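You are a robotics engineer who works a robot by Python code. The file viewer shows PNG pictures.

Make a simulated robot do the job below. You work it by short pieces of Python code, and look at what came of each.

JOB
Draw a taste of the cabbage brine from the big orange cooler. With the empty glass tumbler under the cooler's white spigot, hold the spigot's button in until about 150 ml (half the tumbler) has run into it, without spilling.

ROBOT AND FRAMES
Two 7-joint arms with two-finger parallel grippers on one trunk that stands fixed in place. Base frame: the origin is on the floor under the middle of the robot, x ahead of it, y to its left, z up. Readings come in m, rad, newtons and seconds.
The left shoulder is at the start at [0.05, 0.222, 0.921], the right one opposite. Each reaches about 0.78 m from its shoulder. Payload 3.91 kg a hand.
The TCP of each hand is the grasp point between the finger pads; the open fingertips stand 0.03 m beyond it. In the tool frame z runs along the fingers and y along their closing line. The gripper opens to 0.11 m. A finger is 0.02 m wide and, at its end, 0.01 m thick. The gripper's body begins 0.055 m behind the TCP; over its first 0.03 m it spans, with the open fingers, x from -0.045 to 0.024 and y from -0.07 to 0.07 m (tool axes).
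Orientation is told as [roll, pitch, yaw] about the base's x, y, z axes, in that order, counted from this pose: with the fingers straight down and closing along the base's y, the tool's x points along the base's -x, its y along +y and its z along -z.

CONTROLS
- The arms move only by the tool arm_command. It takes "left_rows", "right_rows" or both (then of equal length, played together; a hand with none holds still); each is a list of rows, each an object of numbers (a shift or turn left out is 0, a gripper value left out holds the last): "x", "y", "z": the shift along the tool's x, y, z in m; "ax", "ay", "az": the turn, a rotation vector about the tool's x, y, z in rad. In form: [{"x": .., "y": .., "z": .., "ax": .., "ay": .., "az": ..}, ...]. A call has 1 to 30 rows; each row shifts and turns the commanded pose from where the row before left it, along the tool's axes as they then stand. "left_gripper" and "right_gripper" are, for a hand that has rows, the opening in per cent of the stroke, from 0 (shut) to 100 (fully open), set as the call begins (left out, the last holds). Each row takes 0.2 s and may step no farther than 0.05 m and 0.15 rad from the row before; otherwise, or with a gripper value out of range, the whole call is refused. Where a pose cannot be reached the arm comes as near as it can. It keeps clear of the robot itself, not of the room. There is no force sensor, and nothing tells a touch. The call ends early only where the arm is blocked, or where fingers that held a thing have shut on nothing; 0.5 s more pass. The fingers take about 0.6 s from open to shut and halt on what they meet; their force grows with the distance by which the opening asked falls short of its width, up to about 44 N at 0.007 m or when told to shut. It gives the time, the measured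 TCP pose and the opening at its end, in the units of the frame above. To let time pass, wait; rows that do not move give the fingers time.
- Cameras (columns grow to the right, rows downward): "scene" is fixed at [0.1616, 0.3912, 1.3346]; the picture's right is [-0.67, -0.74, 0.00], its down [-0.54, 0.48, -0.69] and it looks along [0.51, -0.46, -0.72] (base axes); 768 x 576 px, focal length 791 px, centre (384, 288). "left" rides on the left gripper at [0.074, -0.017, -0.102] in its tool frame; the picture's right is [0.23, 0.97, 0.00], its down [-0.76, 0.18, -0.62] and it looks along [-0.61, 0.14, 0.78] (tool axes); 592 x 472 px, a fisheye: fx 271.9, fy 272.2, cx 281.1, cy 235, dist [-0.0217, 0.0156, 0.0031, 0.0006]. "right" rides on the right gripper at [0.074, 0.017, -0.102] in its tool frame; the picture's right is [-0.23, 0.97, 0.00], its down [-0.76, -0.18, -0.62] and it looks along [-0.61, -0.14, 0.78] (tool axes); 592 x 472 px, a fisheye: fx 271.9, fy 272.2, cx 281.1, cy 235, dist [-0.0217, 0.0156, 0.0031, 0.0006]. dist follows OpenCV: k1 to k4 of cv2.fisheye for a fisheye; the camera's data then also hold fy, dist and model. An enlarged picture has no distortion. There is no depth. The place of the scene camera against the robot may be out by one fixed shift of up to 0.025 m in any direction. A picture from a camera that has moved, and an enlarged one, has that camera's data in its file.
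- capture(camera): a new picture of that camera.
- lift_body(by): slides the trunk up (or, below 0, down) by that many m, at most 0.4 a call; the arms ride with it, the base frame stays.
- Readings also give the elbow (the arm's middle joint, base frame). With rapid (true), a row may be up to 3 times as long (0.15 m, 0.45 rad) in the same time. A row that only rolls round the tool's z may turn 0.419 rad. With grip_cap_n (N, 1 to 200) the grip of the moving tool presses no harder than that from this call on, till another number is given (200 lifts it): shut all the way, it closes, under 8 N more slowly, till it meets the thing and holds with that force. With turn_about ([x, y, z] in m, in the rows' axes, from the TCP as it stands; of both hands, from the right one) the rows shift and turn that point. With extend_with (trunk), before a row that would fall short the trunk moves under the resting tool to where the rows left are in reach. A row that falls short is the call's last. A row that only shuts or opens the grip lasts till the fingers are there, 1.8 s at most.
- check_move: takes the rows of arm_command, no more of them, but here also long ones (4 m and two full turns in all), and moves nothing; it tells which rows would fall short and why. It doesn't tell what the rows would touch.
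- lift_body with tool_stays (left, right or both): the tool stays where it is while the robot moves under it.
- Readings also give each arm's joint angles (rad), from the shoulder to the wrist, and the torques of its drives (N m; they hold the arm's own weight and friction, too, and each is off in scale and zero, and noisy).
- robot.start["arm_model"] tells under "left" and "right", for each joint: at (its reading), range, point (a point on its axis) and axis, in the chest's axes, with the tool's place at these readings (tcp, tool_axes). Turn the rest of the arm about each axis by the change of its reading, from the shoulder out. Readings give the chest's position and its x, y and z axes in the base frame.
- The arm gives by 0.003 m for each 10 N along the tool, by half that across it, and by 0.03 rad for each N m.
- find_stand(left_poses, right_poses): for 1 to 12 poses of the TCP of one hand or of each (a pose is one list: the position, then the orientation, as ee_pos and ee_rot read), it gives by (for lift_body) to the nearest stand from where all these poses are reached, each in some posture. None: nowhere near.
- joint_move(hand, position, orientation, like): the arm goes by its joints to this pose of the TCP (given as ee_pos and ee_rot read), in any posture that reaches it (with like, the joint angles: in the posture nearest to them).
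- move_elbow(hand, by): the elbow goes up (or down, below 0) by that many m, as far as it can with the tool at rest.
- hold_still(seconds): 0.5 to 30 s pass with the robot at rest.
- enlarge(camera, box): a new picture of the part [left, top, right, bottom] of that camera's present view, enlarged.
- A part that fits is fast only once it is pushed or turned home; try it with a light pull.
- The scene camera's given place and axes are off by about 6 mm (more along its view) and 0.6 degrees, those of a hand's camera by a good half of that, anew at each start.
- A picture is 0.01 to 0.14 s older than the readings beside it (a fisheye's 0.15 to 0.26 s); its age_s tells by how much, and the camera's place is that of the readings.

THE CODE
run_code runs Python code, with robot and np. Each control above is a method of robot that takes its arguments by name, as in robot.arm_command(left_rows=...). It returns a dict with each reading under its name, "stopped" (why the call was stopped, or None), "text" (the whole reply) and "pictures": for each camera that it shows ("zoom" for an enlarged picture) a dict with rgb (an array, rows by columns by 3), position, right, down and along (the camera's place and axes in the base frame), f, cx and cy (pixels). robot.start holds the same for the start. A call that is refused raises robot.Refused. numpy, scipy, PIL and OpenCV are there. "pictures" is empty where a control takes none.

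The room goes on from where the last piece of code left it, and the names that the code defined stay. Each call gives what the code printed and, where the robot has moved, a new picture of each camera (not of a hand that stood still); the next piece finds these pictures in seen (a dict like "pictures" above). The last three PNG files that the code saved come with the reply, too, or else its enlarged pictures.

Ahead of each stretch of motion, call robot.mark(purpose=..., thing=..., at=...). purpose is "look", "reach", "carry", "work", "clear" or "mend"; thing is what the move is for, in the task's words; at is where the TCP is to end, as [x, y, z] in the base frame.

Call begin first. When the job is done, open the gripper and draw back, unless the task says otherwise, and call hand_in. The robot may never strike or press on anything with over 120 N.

Request:
begin()

```text
The code runs in /workdir/runs/start0.
time_s: 0.0
left_ee_pos: [0.4775, 0.3288, 0.9561]
left_ee_rot: [-0.001, -0.001, 0.0]
left_grip_width: 0.11
left_joint angles: [2.051, 0.845, -1.564, 1.279, 1.785, -2.011, 0.485]
left_joint torques: [11.77, -2.32, 5.11, -1.01, 0.0, 0.0, -0.09]
left_elbow: [0.2372, 0.4315, 1.0222]
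right_ee_pos: [0.4624, -0.1206, 0.9235]
right_ee_rot: [0.0, 0.0, 0.0]
right_grip_width: 0.1102
right_joint angles: [1.794, 0.457, -1.248, 1.44, -1.41, 2.011, -2.089]
right_joint torques: [12.79, 0.12, 5.82, -0.65, 0.02, -0.06, -0.06]
right_elbow: [0.3157, -0.3358, 0.988]
trunk travel left (down, up): [-0.163, 0.319]
chest position: [0.0001, -0.0003, 0.9219]
chest axes: [[1.0, 0.0, 0.0], [0.0, 1.0, 0.0], [0.0, 0.0, 1.0]]
at 0 s; pictures: scene, right, left
```

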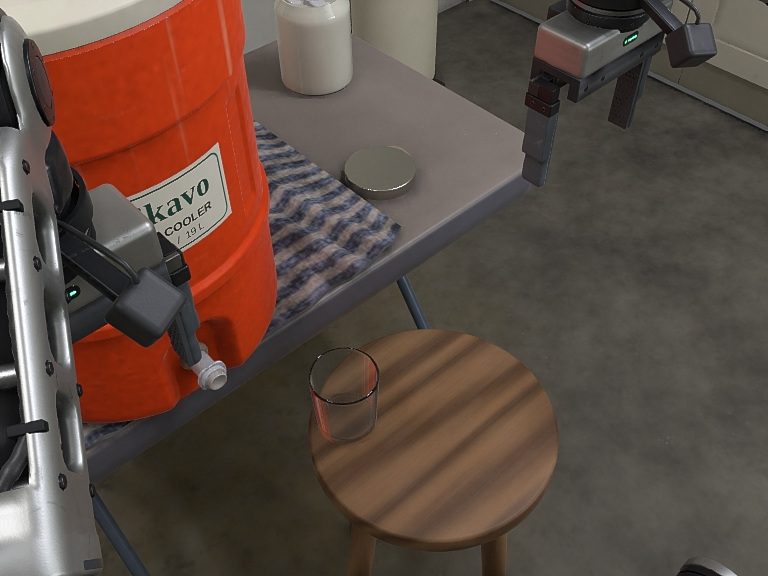

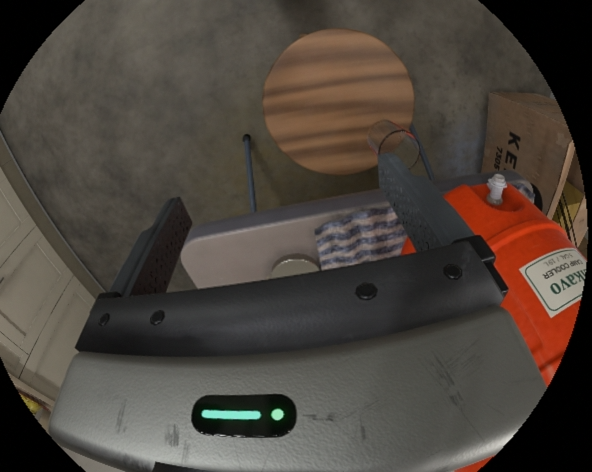

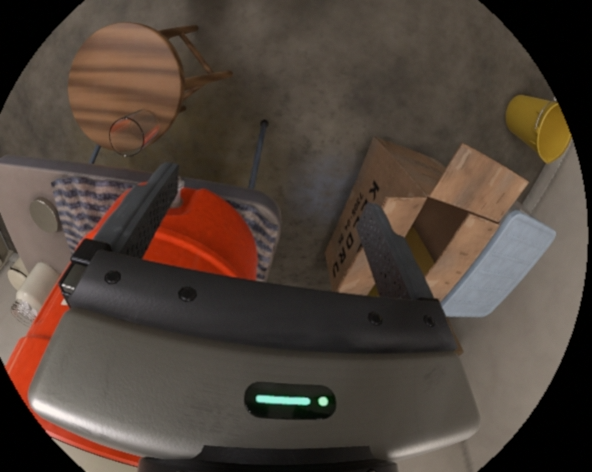

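```python
import numpy as np, cv2
from PIL import Image
S=robot.start
print(S.keys())
for k,p in S['pictures'].items():
    print(k,{a:b for a,b in p.items() if a!='rgb'})
print(S['arm_model'])
z1=robot.enlarge(camera='scene',box=[150,310,270,400])
z2=robot.enlarge(camera='scene',box=[270,330,430,450])
z3=robot.enlarge(camera='right',box=[450,150,550,230])
for z in (z1,z2,z3):
    print({a:b for a,b in z['pictures']['zoom'].items() if a!='rgb'}, z['pictures']['zoom']['rgb'].shape)
```

```text
dict_keys(['stopped', 'text', 'time_s', 'left_ee_pos', 'left_ee_rot', 'left_grip_width', 'left_joint angles', 'left_joint torques', 'left_elbow', 'right_ee_pos', 'right_ee_rot', 'right_grip_width', 'right_joint angles', 'right_joint torques', 'right_elbow', 'trunk travel left (down, up)', 'chest position', 'chest axes', 'pictures', 'arm_model'])
scene {'position': array([0.1616, 0.3912, 1.3346]), 'right': array([-0.6678, -0.7443,  0.    ]), 'down': array([-0.5389,  0.4836, -0.6897]), 'along': array([ 0.5134, -0.4606, -0.7241]), 'f': 791.3, 'cx': 384.0, 'cy': 288.0, 'age_s': 0.108}
right {'position': array([ 0.389 , -0.1039,  1.026 ]), 'right': array([0.2255, 0.9743, 0.0011]), 'down': array([ 0.7618, -0.177 ,  0.6232]), 'along': array([ 0.6073, -0.1397, -0.7821]), 'f': 271.9, 'cx': 281.1, 'cy': 235.0, 'fy': 272.2, 'dist': array([-0.0217,  0.0156,  0.0031,  0.0006]), 'model': 'fisheye', 'age_s': 0.239}
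left {'position': array([0.402 , 0.3115, 1.0577]), 'right': array([-2.257e-01,  9.742e-01,  2.000e-04]), 'down': array([0.7621, 0.1764, 0.6231]), 'along': array([ 0.607 ,  0.1408, -0.7821]), 'f': 271.9, 'cx': 281.1, 'cy': 235.0, 'fy': 272.2, 'dist': array([-0.0217,  0.0156,  0.0031,  0.0006]), 'model': 'fisheye', 'age_s': 0.181}
{'left': {'at': [2.05146, 0.84439, -1.56399, 1.27898, 1.78582, -2.0101, 0.48433], 'range': [[-1.15192, 2.96706], [-0.40143, 2.56563], [-2.56563, 2.56563], [0.03491, 2.51327], [-2.86234, 2.86234], [-2.00713, 2.00713], [-3.00197, 3.00197]], 'point': [[0.05, 0.1578, 0.0], [0.05, 0.2222, 0.0], [0.1026, 0.289, 0.0274], [0.2384, 0.4314, 0.0984], [0.3198, 0.4108, 0.1415], [0.4767, 0.3283, 0.2247], [0.4767, 0.3283, 0.1697]], 'axis': [[0.0, -1.0, 0.0], [-0.4624, 0.0, 0.8867], [-0.5889, -0.7476, -0.3071], [0.4669, -0.0045, -0.8843], [-0.8012, 0.421, -0.4252], [-0.4652, -0.8852, 0.0003], [0.0002, 0.0002, 1.0]], 'slides': [False, False, False, False, False, False, False], 'tcp': [0.4766, 0.3283, 0.0347], 'tool_axes': [[-1.0, -0.0005, 0.0002], [-0.0005, 1.0, -0.0002], [-0.0002, -0.0002, -1.0]]}, 'right': {'at': [1.7949, 0.45728, -1.24756, 1.44042, -1.4097, 2.00992, -2.08951], 'range': [[-1.15192, 2.96706], [-0.40143, 2.56563], [-2.56563, 2.56563], [0.03491, 2.51327], [-2.86234, 2.86234], [-2.00713, 2.00713], [-3.00197, 3.00197]], 'point': [[0.05, -0.1578, 0.0], [0.05, -0.2222, 0.0], [0.1281, -0.2617, 0.0178], [0.3171, -0.3366, 0.0674], [0.3749, -0.2751, 0.1095], [0.4627, -0.1212, 0.1927], [0.4627, -0.1212, 0.1377]], 'axis': [[0.0, -1.0, 0.0], [0.2222, 0.0, -0.975], [0.8748, -0.4415, 0.1993], [-0.3474, -0.285, 0.8934], [0.4485, 0.7862, 0.4252], [-0.8686, 0.4956, -0.0001], [0.0001, -0.0001, -1.0]], 'slides': [False, False, False, False, False, False, False], 'tcp':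 [0.4628, -0.1212, 0.0027], 'tool_axes': [[-1.0, -0.0001, -0.0001], [-0.0001, 1.0, -0.0001], [0.0001, -0.0001, -1.0]]}}
{'position': array([0.1616, 0.3912, 1.3346]), 'right': array([-0.6678, -0.7443,  0.    ]), 'down': array([-0.5389,  0.4836, -0.6897]), 'along': array([ 0.5134, -0.4606, -0.7241]), 'f': 5064.2, 'cx': 1497.6, 'cy': -140.8, 'age_s': 0.108} (576, 768, 3)
{'position': array([0.1616, 0.3912, 1.3346]), 'right': array([-0.6678, -0.7443,  0.    ]), 'down': array([-0.5389,  0.4836, -0.6897]), 'along': array([ 0.5134, -0.4606, -0.7241]), 'f': 3798.1, 'cx': 547.2, 'cy': -201.6, 'age_s': 0.108} (576, 768, 3)
{'position': array([ 0.389 , -0.1039,  1.026 ]), 'right': array([0.2255, 0.9743, 0.0011]), 'down': array([ 0.7618, -0.177 ,  0.6232]), 'along': array([ 0.6073, -0.1397, -0.7821]), 'f': 661.7, 'cx': -477.5, 'cy': 471.8, 'age_s': 0.239} (592, 592, 3)
at 0 s; pictures: 002_zoom.png, 003_zoom.png, 004_zoom.png
```

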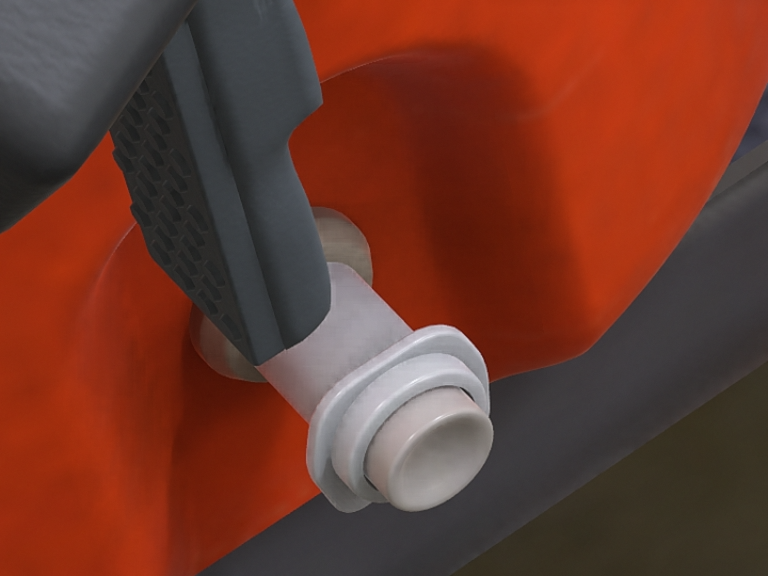

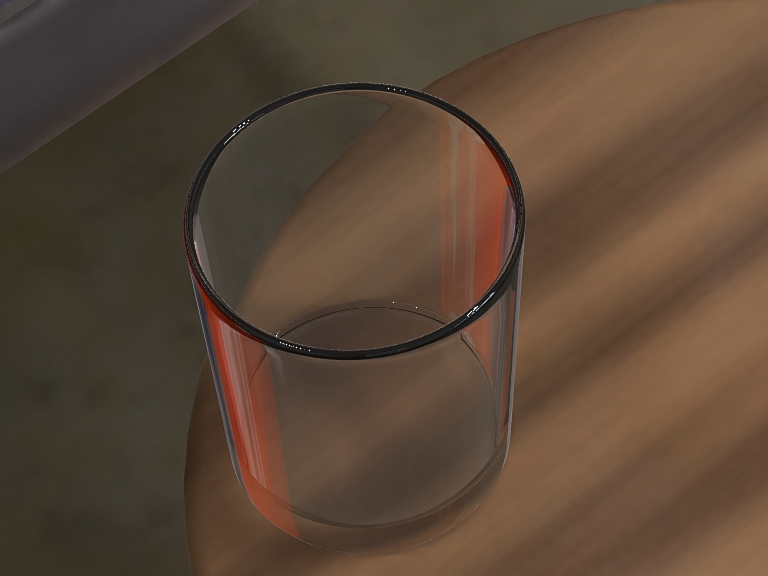

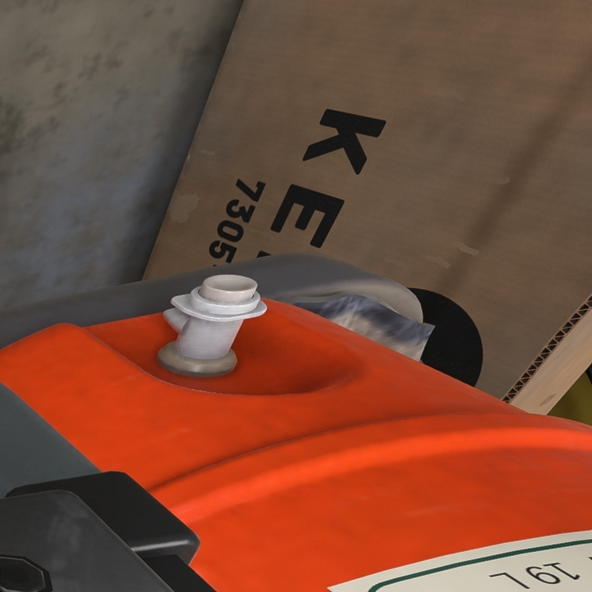

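```python
Z={}
Z['s_sp']=z1['pictures']['zoom'];Z['s_gl']=z2['pictures']['zoom'];Z['r_sp0']=z3['pictures']['zoom']
def zoom(cam,box,name=None):
    p=robot.enlarge(camera=cam,box=box)['pictures']['zoom']
    if name: Z[name]=p
    return p
zoom('right',[355,105,435,185],'r_gl')
zoom('left',[95,95,175,175],'l_gl')
zoom('right',[475,165,520,210],'r_sp')
def ray(p,u,v):
    if p.get('model')=='fisheye':
        K=np.array([[p['f'],0,p['cx']],[0,p['fy'],p['cy']],[0,0,1]])
        x,y=cv2.fisheye.undistortPoints(np.array([[[u,v]]],float),K,np.array(p['dist']))[0,0]
    else:
        x=(u-p['cx'])/p['f'];y=(v-p['cy'])/p['f']
    d=p['right']*x+p['down']*y+p['along']
    return np.array(p['position']),d/np.linalg.norm(d)
def proj(p,X):
    X=np.atleast_2d(X)-p['position']
    c=np.stack([X@p['right'],X@p['down'],X@p['along']],1)
    if p.get('model')=='fisheye':
        r=np.hypot(c[:,0],c[:,1]);th=np.arctan2(r,c[:,2]);k=p['dist']
        td=th*(1+k[0]*th**2+k[1]*th**4+k[2]*th**6+k[3]*th**8)
        return np.stack([p['cx']+p['f']*td*c[:,0]/r,p['cy']+p['fy']*td*c[:,1]/r],1)
    return np.stack([p['cx']+p['f']*c[:,0]/c[:,2],p['cy']+p['f']*c[:,1]/c[:,2]],1)
def tri(obs):
    A=np.zeros((3,3));b=np.zeros(3);R=[ray(*o) for o in obs]
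    for o,d in R:
        M=np.eye(3)-np.outer(d,d);A+=M;b+=M@o
    X=np.linalg.solve(A,b)
    return X,[round(float(np.linalg.norm(np.cross(X-o,d))),4) for o,d in R]
def onz(p,u,v,z):
    o,d=ray(p,u,v);return o+d*(z-o[2])/d[2]
np.set_printoptions(precision=4,suppress=True)
```

```text
at 0 s; pictures: 005_zoom.png, 006_zoom.png, 007_zoom.png
```

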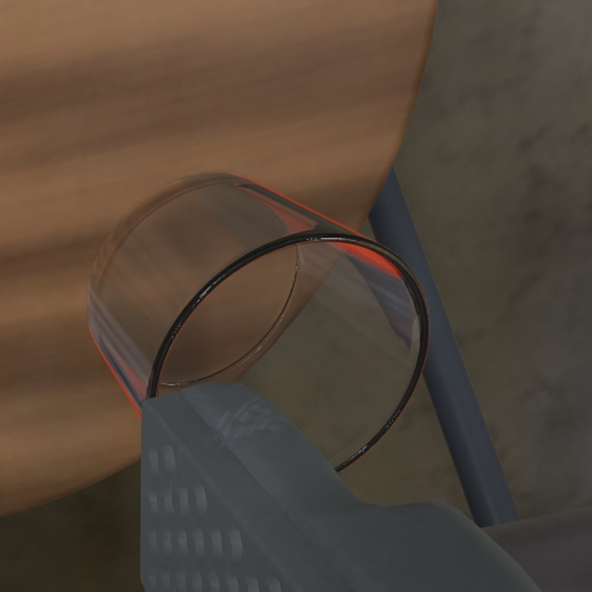

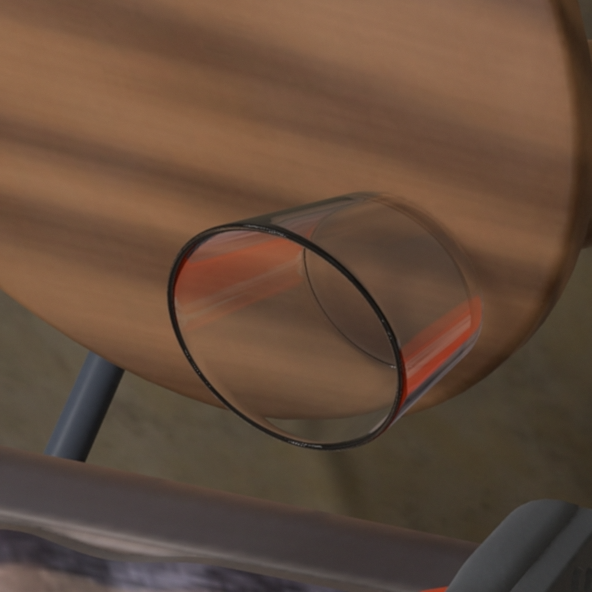

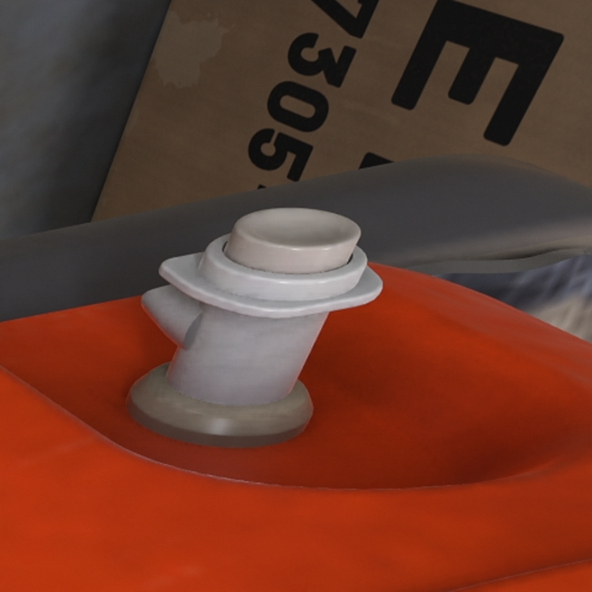

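```python
from scipy.optimize import least_squares
P0=S['pictures']
print(tri([(Z['s_gl'],355,221),(Z['r_gl'],288,362),(Z['l_gl'],287,337)]))
print(tri([(Z['r_gl'],288,362),(Z['l_gl'],287,337)]))
print(tri([(Z['s_sp'],440,460),(Z['r_sp'],298,228)]))
rim={'s_gl':[(355,86),(398,90),(240,128),(189,221),(205,283),(292,347),(340,355),(420,341),(480,305),(519,220),(495,148)],
'r_gl':[(153,390),(175,329),(206,291),(260,253),(325,237),(390,256),(423,320),(410,388),(370,445),(340,468)],
'l_gl':[(172,290),(190,246),(245,228),(300,243),(355,287),(390,335),(402,385),(380,430),(318,446),(265,430),(212,388),(183,343)]}
def shifted(p,s):
    q=dict(p);q['position']=p['position']+s;return q
def res(x):
    out=[]
    for k,pts in rim.items():
        p=Z[k] if k[0]!='s' else shifted(Z[k],x[4:7])
        for u,v in pts:
            X=onz(p,u,v,x[2]);out.append((np.hypot(*(X[:2]-x[:2]))-x[3])/0.0005)
    return np.r_[out,x[4:7]/0.015]
r=least_squares(res,[0.4,0.05,0.6,0.035,0,0,0]);print(r.x,np.abs(r.fun).max())
zoom('left',[160,170,205,215],'l_sp')
zoom('left',[50,10,240,170],'l_st')
zoom('right',[250,15,430,190],'r_st')
```

```text
(array([0.5836, 0.0616, 0.62  ]), [0.0112, 0.0091, 0.0021])
(array([0.5794, 0.0599, 0.6159]), [0.0034, 0.0034])
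(array([0.5993, 0.2038, 0.7216]), [0.0082, 0.0082])
[ 0.1959  0.1091  1.0502  0.288   0.0006  0.013  -0.2671] 17.804265426585378
at 0 s; pictures: 008_zoom.png, 009_zoom.png, 010_zoom.png
```

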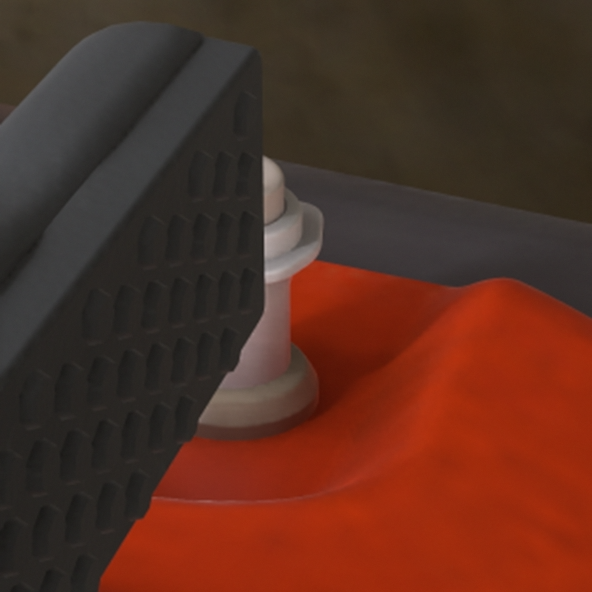

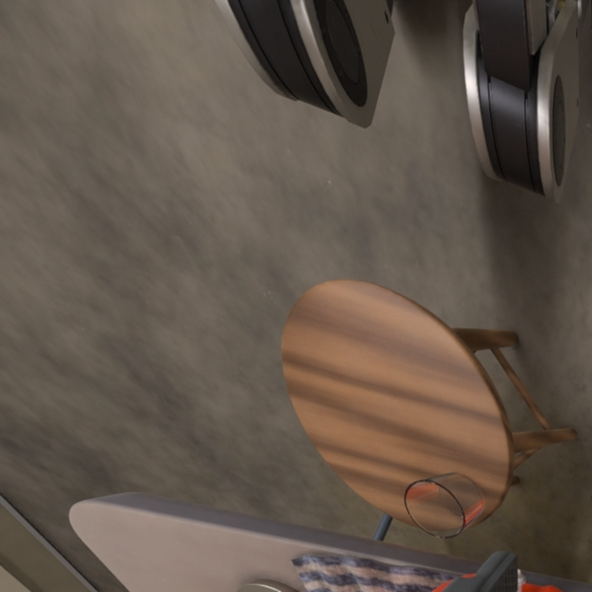

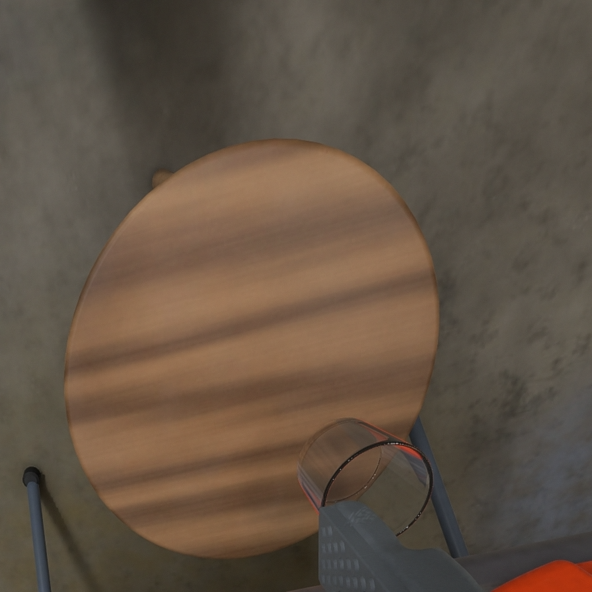

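```python
r=least_squares(res,[0.58,0.06,0.616,0.035,0,0,0]);print(r.x,np.abs(r.fun).max())
zoom('scene',[500,130,580,190],'s_f1')
zoom('scene',[585,85,665,145],'s_f2')
for nm,c in (('s_f1',[0.4624,-0.1206+0.055,0.8935]),('s_f2',[0.4624,-0.1206-0.055,0.8935]),('s_sp',[0.4775,0.3288-0.055,0.9261])):
    c=np.array(c)
    print(nm,proj(Z[nm],[c+[0.01,0,0],c-[0.01,0,0]]))
print('right cam', proj(Z['r_gl'],[[0.4724,-0.0656,0.8935],[0.4524,-0.0656,0.8935],[0.4524,-0.0556,0.8935]]))
print('left cam', proj(Z['l_sp'],[[0.4875,0.2738,0.9261],[0.4675,0.2738,0.9261],[0.4675,0.2638,0.9261]]))
```

```text
[ 0.5836  0.0583  0.6148  0.0389 -0.0113 -0.0048 -0.0094] 7.335947368436499
s_f1 [[345.8123 589.302 ]
 [517.2748 695.8376]]
s_f2 [[270.2939 538.7631]
 [440.271  631.1128]]
s_sp [[222.1634 342.3318]
 [329.7572 459.792 ]]
right cam [[130.5385 603.4593]
 [131.104  426.0871]
 [237.2161 403.4636]]
left cam [[327.9011 322.5318]
 [327.3044  46.8433]
 [160.4933  11.7442]]
at 0 s; pictures: 011_zoom.png, 012_zoom.png
```

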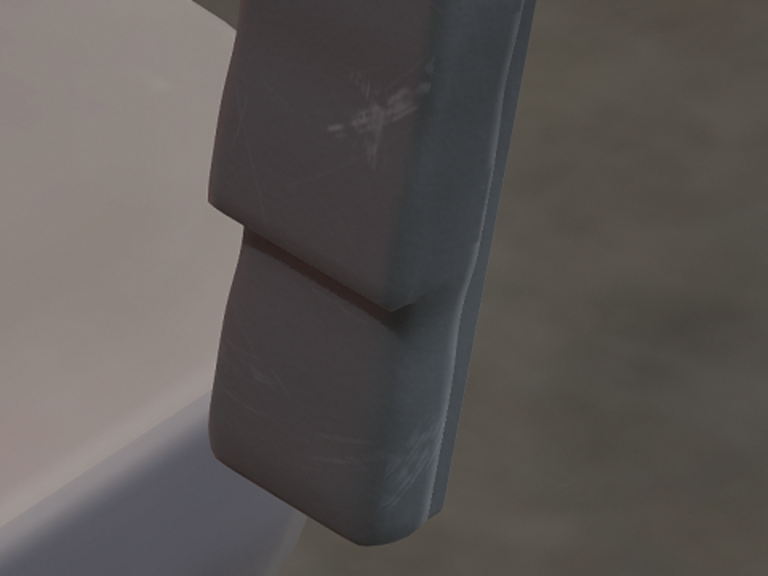

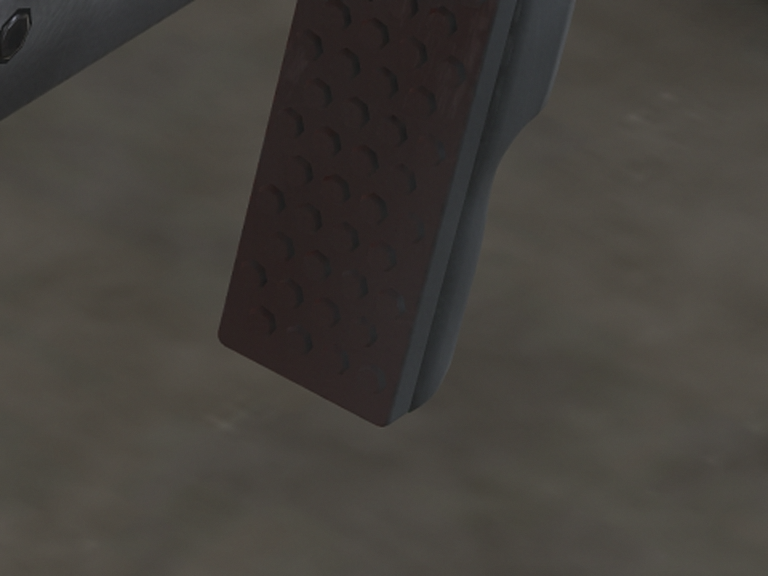

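```python
zoom('scene',[110,130,270,260],'s_lab')
zoom('right',[510,235,592,325],'r_lab')
zoom('scene',[250,110,450,340],'s_tow')
```

```text
at 0 s; pictures: 013_zoom.png, 014_zoom.png, 015_zoom.png
```

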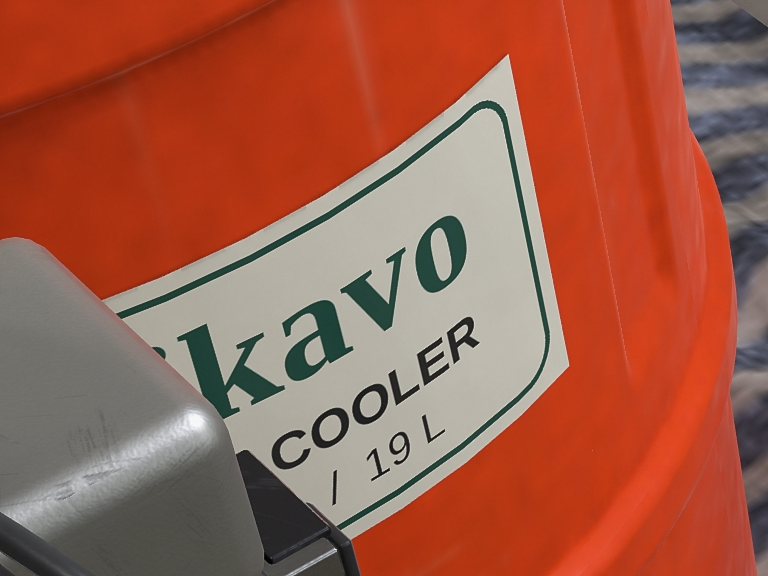

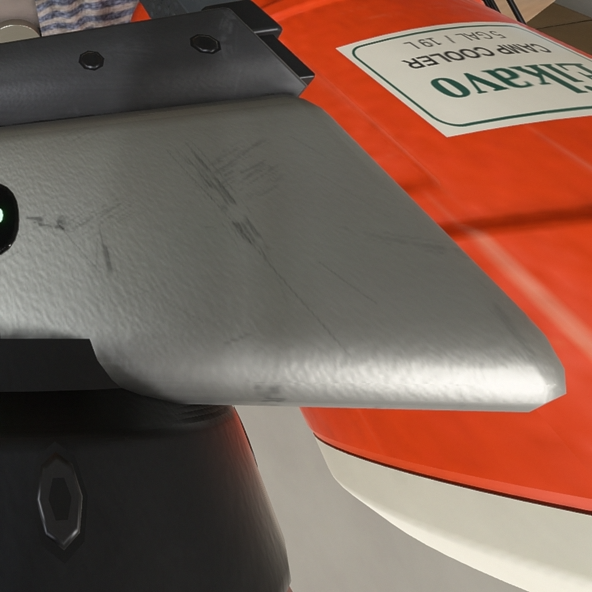

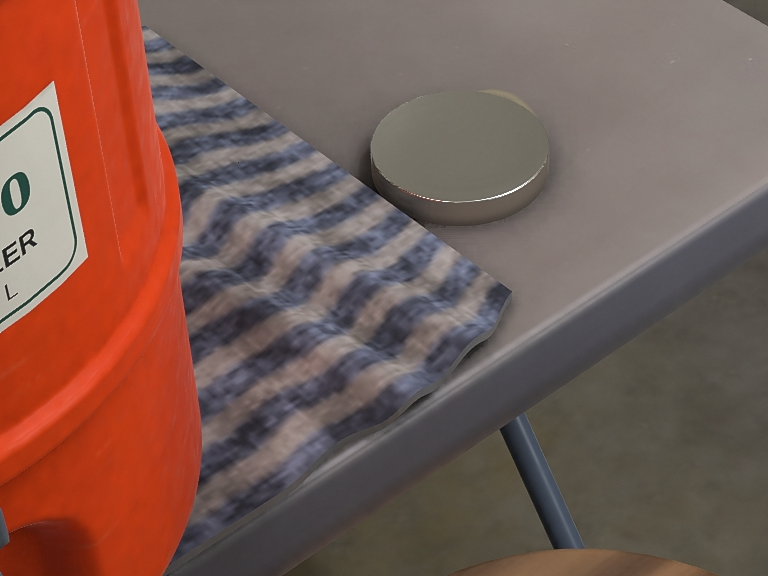

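```python
zoom('right',[265,170,415,290],'r_tow')
zoom('left',[15,155,135,265],'l_tow')
zoom('left',[170,150,300,290],'l_tow2')
```

```text
at 0 s; pictures: 016_zoom.png, 017_zoom.png, 018_zoom.png
```

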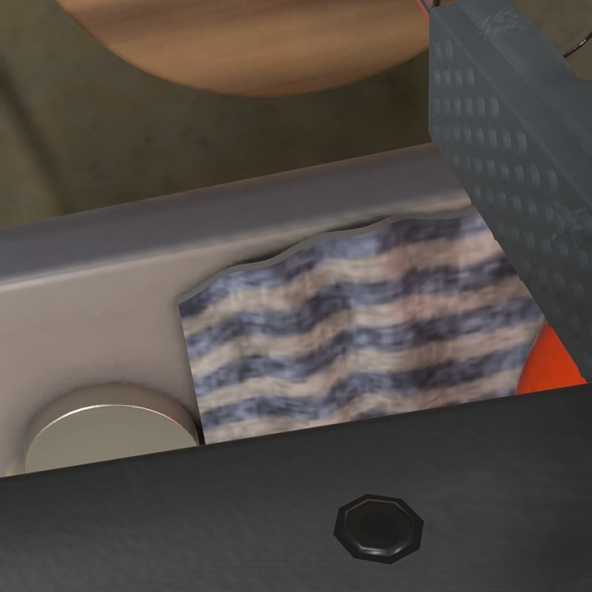

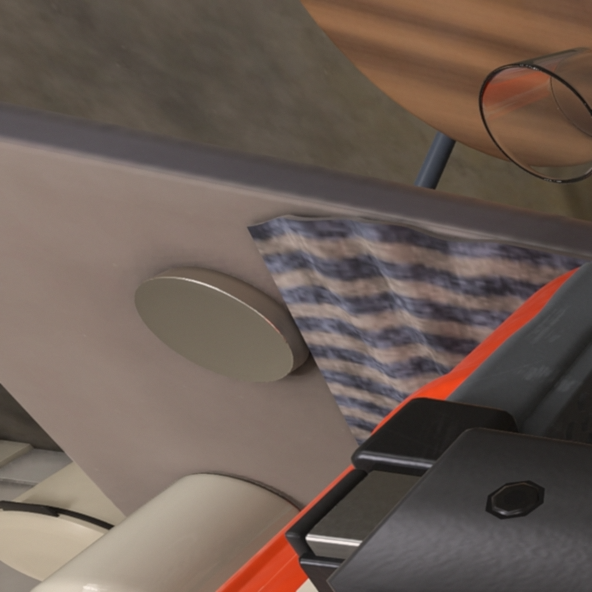

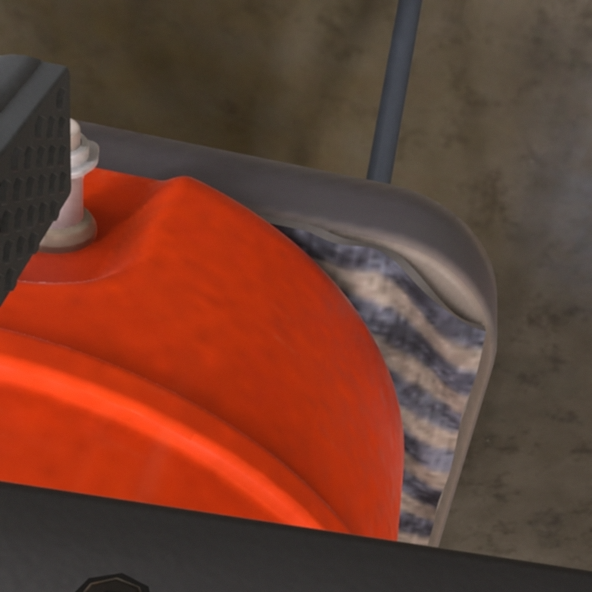

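```python
from scipy.spatial.transform import Rotation as Rot
def corr(p,c):
    q=dict(p);B=np.stack([p['right'],p['down'],p['along']],1)
    q['position']=p['position']+B@c[:3]
    B2=B@Rot.from_rotvec(c[3:6]).as_matrix()
    q['right'],q['down'],q['along']=B2.T
    return q
R0=np.diag([-1.,1,-1])
def toolR(rot): return Rot.from_euler('xyz',rot).as_matrix()@R0
def pose(r,h): return np.array(r[h+'_ee_pos']),toolR(r[h+'_ee_rot'])
def angres(p,u,v,X):
    o,d=ray(p,u,v);e=(X-o)/np.linalg.norm(X-o);return np.cross(d,e)
pts={'tow':[('s_tow',512,291),('r_tow',178,303),('l_tow',247,227)],
 'lab1':[('s_lab',509,54),('r_lab',446,137)],
 'lab2':[('s_lab',569,365),('r_lab',335,48)],
 'labo':[('s_lab',442,254),('r_lab',451,87)],
 'btn':[('s_sp',441,461),('r_sp',298,227)],
 'lid':[('s_tow',460,146),('l_tow',215,329)],
 'tow2':[('l_tow2',486,331),('r_sp0',435,325)]}
fing=[('s_f2',217,342,'right',(-1,-1)),('s_f2',385,429,'right',(1,-1)),('s_f1',442,513,'right',(1,1)),('s_sp',256,366,'left',(1,-1)),
 ('l_sp',261,46,'left',(1,-1)),('l_sp',264,314,'left',(-1,-1)),('r_gl',141,401,'right',(1,1)),('r_tow',429,135,'right',(-1,1))]
names=list(pts)
def unpack(x):
    return {'s':x[0:6],'r':x[6:12],'l':x[12:18]}
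def res(x):
    C=unpack(x);out=[]
    cam=lambda k:corr(Z[k],C[k[0]])
    g=x[18:22];fd=x[22:25]
    for k,pp in rim.items():
        p=cam(k)
        for u,v in pp:
            X=onz(p,u,v,g[2]);out.append([(np.hypot(*(X[:2]-g[:2]))-g[3])/0.0005])
    for i,n in enumerate(names):
        for k,u,v in pts[n]: out.append(angres(cam(k),u,v,x[25+3*i:28+3*i])/0.001)
    for k,u,v,h,(a,b) in fing:
        t,R=pose(S,h);X=t+R@np.array([a*(0.01+fd[0]),b*(0.055+fd[1]),0.03+fd[2]])
        o,d=ray(cam(k),u,v);out.append(np.cross(d,X-o)/(0.0008 if k[0]=='s' else 0.0004))
    out+= [x[0:3]/0.014,x[3:6]/0.008,x[6:9]/0.003,x[9:12]/0.005,x[12:15]/0.003,x[15:18]/0.005,fd/0.0008]
    return np.concatenate(out)
x0=np.r_[np.zeros(18),0.583,0.058,0.615,0.038,0,0,0,np.concatenate([tri([(Z[k],u,v) for k,u,v in pts[n]])[0] for n in names])]
r=least_squares(res,x0);x=r.x
sd=np.sqrt(np.diag(np.linalg.inv(r.jac.T@r.jac)))
C=unpack(x);print(C,r.cost,len(r.fun));print('glass',x[18:22],sd[18:22],'fd',x[22:25])
for i,n in enumerate(names):print(n,x[25+3*i:28+3*i],sd[25+3*i:28+3*i])
print(np.round(r.fun,1))
```

```text
{'s': array([ 0.0013,  0.0081,  0.013 , -0.0072,  0.0087,  0.0135]), 'r': array([ 0.0019,  0.0005,  0.0043, -0.0034, -0.0032,  0.0024]), 'l': array([ 0.0033,  0.001 , -0.0015,  0.0027,  0.0041,  0.0012])} 15.859836363626275 123
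glass [0.5862 0.0603 0.6098 0.0386] [0.0016 0.001  0.0027 0.0002] fd [-0.0002  0.0008 -0.0001]
tow [ 0.6752 -0.1119  0.6675] [0.0024 0.0016 0.0031]
lab1 [0.6328 0.1349 0.9398] [0.0013 0.0008 0.0014]
lab2 [0.6328 0.1347 0.8649] [0.0014 0.0009 0.0016]
labo [0.624  0.1605 0.9128] [0.0013 0.0009 0.0015]
btn [0.5965 0.2009 0.7163] [0.0016 0.0011 0.0023]
lid [ 0.7614 -0.1577  0.6811] [0.0052 0.0053 0.0054]
tow2 [0.6869 0.3788 0.6659] [0.0029 0.0022 0.0037]
[ 0.5  0.2 -0.6 -0.6 -0.4  0.2  0.4 -0.2  0.3 -0.6 -0.8  0.4  0.5  0.3
  0.6  0.4  0.2 -0.5 -0.   1.2  1.  -0.1  0.3 -0.  -0.2 -2.1  0.2  1.5
 -0.3 -1.2 -0.1  0.1 -0.2  0.  -0.1  0.1 -0.  -0.4 -0.   0.3  0.5 -0.3
 -0.2 -0.4  0.  -0.1  0.2  0.1  0.1  0.2 -0.   0.  -0.1 -0.   0.1  0.1
 -0.   0.  -0.1 -0.   0.   0.2 -0.1  0.1 -0.1 -0.1  0.3  0.8 -0.4 -0.3
 -0.5  0.3 -0.   0.3  0.   0.1 -0.2 -0.2  0.3 -0.1  0.3  0.3  0.1  0.
 -0.2  0.3 -0.4  0.3 -0.2  0.3 -0.2 -0.1 -0.1  0.1 -0.2  0.1  0.1 -0.
  0.  -0.1  0.3  0.   0.1  0.6  0.9 -0.9  1.1  1.7  0.6  0.2  1.4 -0.7
 -0.6  0.5  1.1  0.3 -0.5  0.5  0.8  0.2 -0.2  0.9 -0.2]
at 0 s; pictures: none, as the robot has not moved
```

```python
cam=lambda k:corr(Z[k],C[k[0]])
for k in P0: Z[k[0]+'_0']=P0[k]
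# table edge (top highlight, bottom silhouette)
for k,pp in {'r_tow':[(0,290),(170,258)],'l_tow':[(0,140),(250,192)],'s_tow':[(768,182),(520,335),(230,530)],'l_tow2':[(290,222),(380,240)]}.items():
    print(k,[onz(cam(k),u,v,0.662) for u,v in pp])
obs=[('r_tow',0,229),('r_tow',430,143),('l_tow',0,105),('l_tow',590,222),('l_tow2',80,121),('l_tow2',370,180),('s_tow',768,243),('s_tow',290,570),('s_0',100,483)]
def f(y):
    return [onz(cam(k),u,v,y[2])[0]-(y[0]+y[1]*(onz(cam(k),u,v,y[2])[1]-0.2)) for k,u,v in obs]
r2=least_squares(f,[0.65,0,0.62]);print('table bottom edge',r2.x,r2.fun)
# stool
st={'r_st':[(280,139),(180,170),(100,255),(65,380),(110,510),(230,558),(415,425),(439,310),(395,190)],
'l_st':[(345,280),(295,305),(281,355),(310,440),(370,505),(430,308)],
's_0':[(440,329),(500,346),(545,390),(559,440),(380,342),(309,440)]}
def f(y):
    return [np.hypot(*(onz(cam(k),u,v,y[2])[:2]-y[:2]))-y[3] for k in st for u,v in st[k]]
r2=least_squares(f,[0.5,0,0.52,0.15]);print('stool',r2.x,np.abs(r2.fun).max())
def circ(c,r,n=(0,0,1),N=80):
    n=np.array(n,float);n/=np.linalg.norm(n);a=np.cross(n,[0,1,0.01]);a/=np.linalg.norm(a);b=np.cross(n,a)
    t=np.linspace(0,2*np.pi,N);return np.array(c)+r*(np.outer(np.cos(t),a)+np.outer(np.sin(t),b))
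def draw(p,curves,col=(0,255,0)):
    im=np.ascontiguousarray(p['rgb']).copy()
    for c in curves:
        for u,v in proj(p,c): 
            if abs(u)<5000 and abs(v)<5000: cv2.circle(im,(int(round(u)),int(round(v))),1,col,-1)
    return im
G=x[18:21].copy()
# inner floor ring and base of the glass
fl={'s_gl':[(290,328),(330,312),(380,306),(430,316),(310,521),(365,527),(420,516),(470,487)],'r_gl':[(170,385),(220,372),(270,331),(297,270)],'l_gl':[(304,262),(320,305),(355,345),(390,364)]}
def f(y):
    return [np.hypot(*(onz(cam(k),u,v,y[0])[:2]-G[:2]))-y[1] for k in fl for u,v in fl[k]]
r2=least_squares(f,[0.53,0.033]);print('floor',r2.x,r2.fun)
cs=[circ(G,0.0386),circ([G[0],G[1],r2.x[0]],r2.x[1]),circ([G[0],G[1],r2.x[0]-0.009],r2.x[1]+0.002)]
Image.fromarray(np.hstack([draw(cam('s_gl'),cs),draw(cam('r_gl'),cs)[:576]])).save('a.png')
```

```text
r_tow [array([ 0.6526, -0.192 ,  0.662 ]), array([ 0.6527, -0.1116,  0.662 ])]
l_tow [array([ 0.6491, -0.2405,  0.662 ]), array([ 0.6515, -0.1048,  0.662 ])]
s_tow [array([ 0.6494, -0.2714,  0.662 ]), array([ 0.6542, -0.0974,  0.662 ]), array([0.6516, 0.0811, 0.662 ])]
l_tow2 [array([0.6513, 0.283 , 0.662 ]), array([0.6515, 0.3227, 0.662 ])]
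table bottom edge [ 0.6553 -0.0037  0.604 ] [-0.0006 -0.0001  0.0002 -0.0003 -0.0001  0.0005  0.0005  0.0001 -0.0002]
stool [ 0.5127 -0.0133  0.5177  0.1487] 0.006450718922879656
floor [0.5287 0.0329] [ 0.0001 -0.0003 -0.0002  0.0002  0.0004 -0.0005 -0.0005  0.0004  0.0007
  0.0001 -0.      0.0003  0.0007 -0.0003 -0.0005 -0.0005]
at 0 s; pictures: a.png
```

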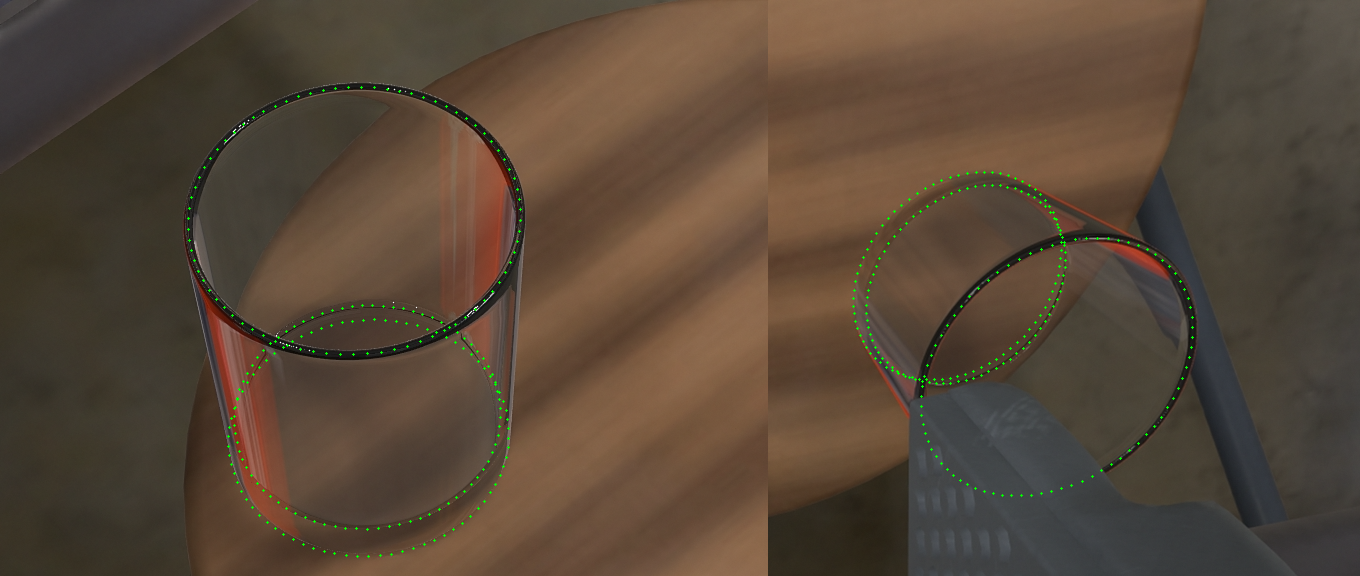

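```python
B=x[25+3*4:28+3*4].copy()
# centre of the washer at the cooler wall (front face)
print('washer',tri([(cam('r_sp'),222,395),(cam('s_sp'),283,293),(cam('l_sp'),247,378)]))
print('washer',tri([(cam('r_sp'),222,395),(cam('s_sp'),283,293)]))
def ony(p,u,v,y):
    o,d=ray(p,u,v);return o+d*(y-o[1])/d[1]
for uv in [(142,300),(150,291),(183,347),(198,318),(160,300)]: print(uv,ony(cam('r_sp'),*uv,B[1]))
print('recess corner R',tri([(cam('s_sp'),587,352),(cam('r_sp0'),65,324)]))
print('recess corner L',tri([(cam('l_sp'),500,279),(cam('r_sp0'),268,298)]))
ax=np.array([1,0,0.])
cs=[circ(B+ax*d,rr,ax,60) for d,rr in [(0,0.0095),(0.007,0.0125),(0.04,0.017)]]
ims=[draw(cam(k),cs)[:576] for k in('s_sp','r_sp','l_sp')]
Image.fromarray(np.hstack(ims)).save('a.png')
```

```text
washer (array([0.6381, 0.202 , 0.7155]), [0.0008, 0.002, 0.0017])
washer (array([0.6373, 0.2008, 0.717 ]), [0.001, 0.001])
(142, 300) [0.6269 0.2009 0.6879]
(150, 291) [0.6241 0.2009 0.689 ]
(183, 347) [0.6316 0.2009 0.7026]
(198, 318) [0.624  0.2009 0.7032]
(160, 300) [0.6247 0.2009 0.6924]
recess corner R (array([0.6283, 0.1589, 0.6761]), [0.0006, 0.0006])
recess corner L (array([0.6214, 0.2428, 0.6958]), [0.002, 0.002])
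at 0 s; pictures: a.png
```

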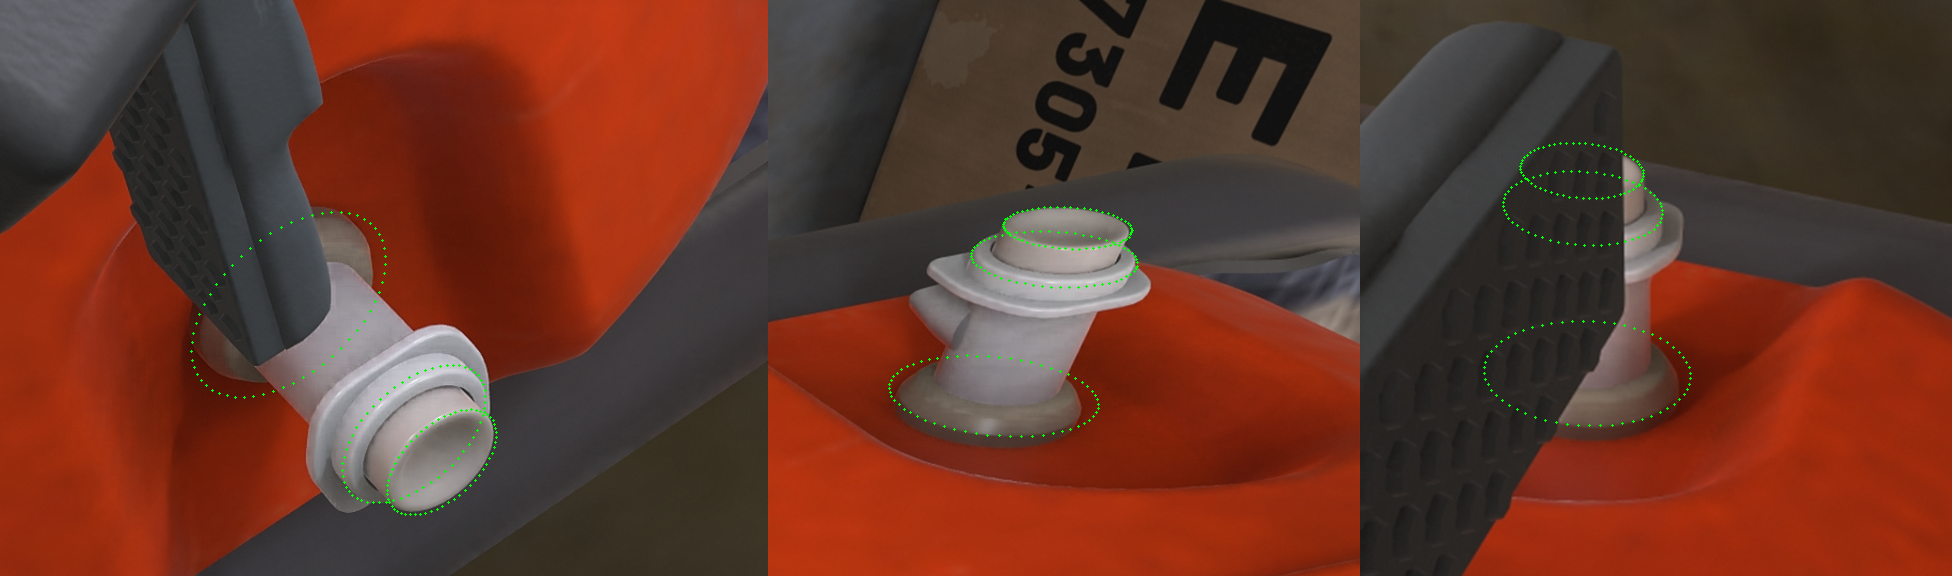

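```python
AM=S['arm_model']
def fk(h,q,chest=np.array([0,0,0.9219])):
    m=AM[h];R=np.eye(3);t=np.zeros(3);P=[]
    for i in range(7):
        p=np.array(m['point'][i]);a=np.array(m['axis'][i]);a=a/np.linalg.norm(a)
        P.append(R@p+t+chest)
        Ri=Rot.from_rotvec(a*(q[i]-m['at'][i])).as_matrix()
        t=R@(p-Ri@p)+t;R=R@Ri
    return R@np.array(m['tcp'])+t+chest,R@np.array(m['tool_axes']).T,np.array(P)
def ik(h,p,R,q0,w=0.02):
    lo,hi=np.array(AM[h]['range']).T
    def f(q):
        a,b,_=fk(h,q);return np.r_[(a-p)*10,Rot.from_matrix(b.T@R).as_rotvec()*2,w*(q-q0)]
    r=least_squares(f,np.clip(q0,lo+1e-3,hi-1e-3),bounds=(lo,hi));return r.x,np.linalg.norm(r.fun[:6])
def eul(R): return Rot.from_matrix(R@R0.T).as_euler('xyz')
def sideR(yaw,pitch):
    y,p=np.radians([yaw,pitch]);z=np.array([np.cos(y)*np.cos(p),np.sin(y)*np.cos(p),-np.sin(p)])
    yy=np.array([np.sin(y),-np.cos(y),0]);return np.stack([np.cross(yy,z),yy,z],1)
RG=sideR(42,14)
gc=np.array([G[0],G[1],0.575])
pg=gc-0.013*RG[:,2]; ppre=pg-0.09*RG[:,2]
pf=np.array([0.600,0.201,0.622])-0.013*RG[:,2]
RL=Rot.from_euler('x',-30,degrees=True).as_matrix()@Rot.from_euler('y',-50,degrees=True).as_matrix()@R0
pl=B-RL@np.array([-0.01,0,0.03])
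print(RG,eul(RG),RL,eul(RL),pl)
L=lambda p,R:[float(v) for v in np.r_[p,eul(R)]]
print(robot.find_stand(right_poses=[L(ppre,RG),L(pg,RG),L(pf,RG)],left_poses=[L(pl,RL)]*3)['text'])
qr0=np.array(S['right_joint angles']);ql0=np.array(S['left_joint angles'])
p0,Rr0=pose(S,'right')
rv=Rot.from_matrix(RG@Rr0.T).as_rotvec();print(rv,np.linalg.norm(rv))
for v in (rv, rv*(1-2*np.pi/np.linalg.norm(rv))):
    q=qr0.copy()
    for s in np.linspace(0,1,21)[1:]:
        q,e=ik('right',p0+(ppre-p0)*s,Rot.from_rotvec(v*s).as_matrix()@Rr0,q)
        if round(s*20)%2==0: print(round(s,2),np.round(q,2),round(e,3),fk('right',q)[2][3])
    for p in (pg,pf):
        q,e=ik('right',p,RG,q);print('  ',np.round(q,2),round(e,3),fk('right',q)[2][3])
q,e=ik('left',pl,RL,ql0);print(q,e,fk('left',q)[2][[3,5]])
```

```text
[[ 0.1798  0.6691  0.7211]
 [ 0.1619 -0.7431  0.6493]
 [ 0.9703  0.     -0.2419]] [ 0.      1.3265 -2.4086] [[-0.6428  0.      0.766 ]
 [-0.383   0.866  -0.3214]
 [-0.6634 -0.5    -0.5567]] [-0.7318 -0.7254  0.5374] [0.5671 0.2067 0.7263]
by: -0.1
[ 1.5392  0.5909 -1.9701] 2.569007196592174
0.1 [ 1.69  0.5  -1.22  1.47 -1.37  1.87 -1.9 ] 0.0 [ 0.3168 -0.3497  0.961 ]
0.2 [ 1.58  0.56 -1.19  1.52 -1.35  1.71 -1.73] 0.0 [ 0.3118 -0.3648  0.9317]
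0.3 [ 1.46  0.62 -1.17  1.58 -1.35  1.53 -1.57] 0.0 [ 0.3022 -0.3802  0.9017]
0.4 [ 1.33  0.68 -1.15  1.64 -1.37  1.32 -1.42] 0.0 [ 0.2887 -0.3939  0.8719]
0.5 [ 1.2   0.72 -1.14  1.69 -1.42  1.09 -1.27] 0.0 [ 0.2728 -0.4044  0.8433]
0.6 [ 1.06  0.74 -1.14  1.73 -1.49  0.85 -1.11] 0.0 [ 0.2564 -0.4098  0.8161]
0.7 [ 0.93  0.74 -1.15  1.75 -1.63  0.61 -0.91] 0.0 [ 0.2412 -0.4087  0.7891]
0.8 [ 0.76  0.68 -1.11  1.74 -1.9   0.42 -0.61] 0.0 [ 0.2231 -0.3965  0.7527]
0.9 [ 0.49  0.53 -0.9   1.69 -2.25  0.36 -0.35] 0.0 [ 0.1863 -0.3595  0.6949]
1.0 [ 0.27  0.3  -0.68  1.6  -2.49  0.31 -0.26] 0.0 [ 0.1414 -0.2996  0.6487]
   [ 0.55  0.13 -0.87  1.15 -2.38  0.13 -0.28] 0.0 [ 0.2159 -0.2463  0.6752]
   [ 0.65 -0.35 -0.62  0.77 -2.72  0.17 -0.29] 0.001 [ 0.2305 -0.109   0.7132]
0.1 [ 1.8   0.39 -1.37  1.53 -1.57  2.   -2.31] 0.0 [ 0.3243 -0.3176  0.9898]
0.2 [ 1.8   0.33 -1.51  1.63 -1.74  1.97 -2.51] 0.0 [ 0.33   -0.3011  0.9881]
0.3 [ 1.8   0.28 -1.66  1.75 -1.94  1.91 -2.67] 0.0 [ 0.3343 -0.2861  0.9858]
0.4 [ 1.8   0.23 -1.83  1.85 -2.15  1.83 -2.8 ] 0.0 [ 0.3377 -0.2713  0.9833]
0.5 [ 1.8   0.17 -2.03  1.92 -2.38  1.74 -2.91] 0.0 [ 0.3406 -0.2555  0.9804]
0.6 [ 1.8   0.1  -2.25  1.95 -2.64  1.65 -3.  ] 0.0 [ 0.3428 -0.2377  0.9764]
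0.7 [ 1.82 -0.02 -2.52  1.94 -2.86  1.53 -3.  ] 0.0 [ 0.342  -0.2042  0.9802]
0.8 [ 1.83 -0.13 -2.57  1.9  -2.86  1.47 -3.  ] 0.587 [ 0.3382 -0.1718  0.9799]
0.9 [ 1.86 -0.2  -2.57  1.91 -2.86  1.39 -3.  ] 1.294 [ 0.332  -0.1511  0.988 ]
1.0 [ 2.01 -0.32 -2.57  2.   -2.86  1.23 -3.  ] 1.979 [ 0.3099 -0.1186  1.0255]
   [ 1.8  -0.29 -2.57  1.6  -2.86  1.04 -3.  ] 2.126 [ 0.3279 -0.1254  0.9704]
   [ 1.91 -0.4  -2.57  1.4  -2.86  0.69 -3.  ] 1.907 [ 0.3098 -0.0959  0.9962]
[ 1.125   1.0078 -1.3052  1.8477  0.741  -0.6681  1.3574] 0.0011485656635902217 [[0.2102 0.4636 0.8511]
 [0.4216 0.2678 0.8322]]
at 0 s; pictures: scene
```

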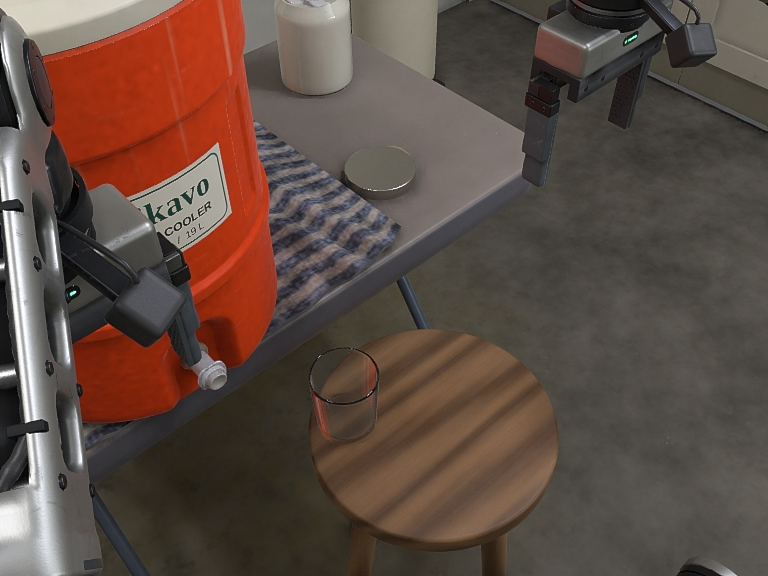

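```python
def rows_from(p,R,poses):
    rows=[]
    for p2,R2 in poses:
        d=R.T@(p2-p);a=Rot.from_matrix(R.T@R2).as_rotvec()
        rows.append(dict(zip(('x','y','z','ax','ay','az'),map(float,np.r_[d,a]))));p,R=p2,R2
    return rows
def ease(n,k=0.25):
    t=(np.arange(n)+0.5)/n;v=np.minimum(1,np.minimum(t,1-t)/k);return np.cumsum(v)/v.sum()
def slerp(Ra,Rb,s): return Rot.from_rotvec(Rot.from_matrix(Rb@Ra.T).as_rotvec()*s).as_matrix()@Ra
def bez(P,s):
    P=[np.array(p,float) for p in P]
    while len(P)>1:P=[a+(b-a)*s for a,b in zip(P,P[1:])]
    return P[0]
def path(P,Ra,Rb,n,k=0.25):
    return [(bez(P,s),slerp(Ra,Rb,s)) for s in ease(n,k)]
rw=rows_from(p0,Rr0,path([p0,ppre],Rr0,RG,22,0.15)+[(pg,RG),(pg+[0,0,0.04],RG),(pf,RG)])
print(robot.check_move(right_rows=rw)['text'])
pl0,Rl0=pose(S,'left')
print(robot.check_move(left_rows=rows_from(pl0,Rl0,[(pl-[0.04,0,0],RL),(pl+[0.01,0,0],RL)]))['text'])
for dz in (0.1,):
    q=qr0.copy()
    for s in np.linspace(0,1,21)[1:]:
        q,e=ik('right',p0+(ppre+[0,0,dz]-p0)*s,slerp(Rr0,RG,s),q)
    print(q,fk('right',q)[2][3]-[0,0,dz])
    for p in (pg,pf):
        q,e=ik('right',p+[0,0,dz],RG,q);print('  ',np.round(q,2),round(e,3),fk('right',q)[2][3]-[0,0,dz])
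```

```text
every row is in reach
every row is in reach
[ 0.4137  0.3989 -0.7186  1.8662 -2.7006  0.5668  0.1502] [ 0.1761 -0.3257  0.5722]
   [ 0.6   0.19 -0.8   1.46 -2.68  0.44  0.09] 0.0 [ 0.2275 -0.2632  0.5857]
   [ 0.64 -0.4  -0.48  1.09 -2.86  0.52 -0.28] 0.047 [ 0.2252 -0.0975  0.6152]
at 0 s; pictures: scene
```

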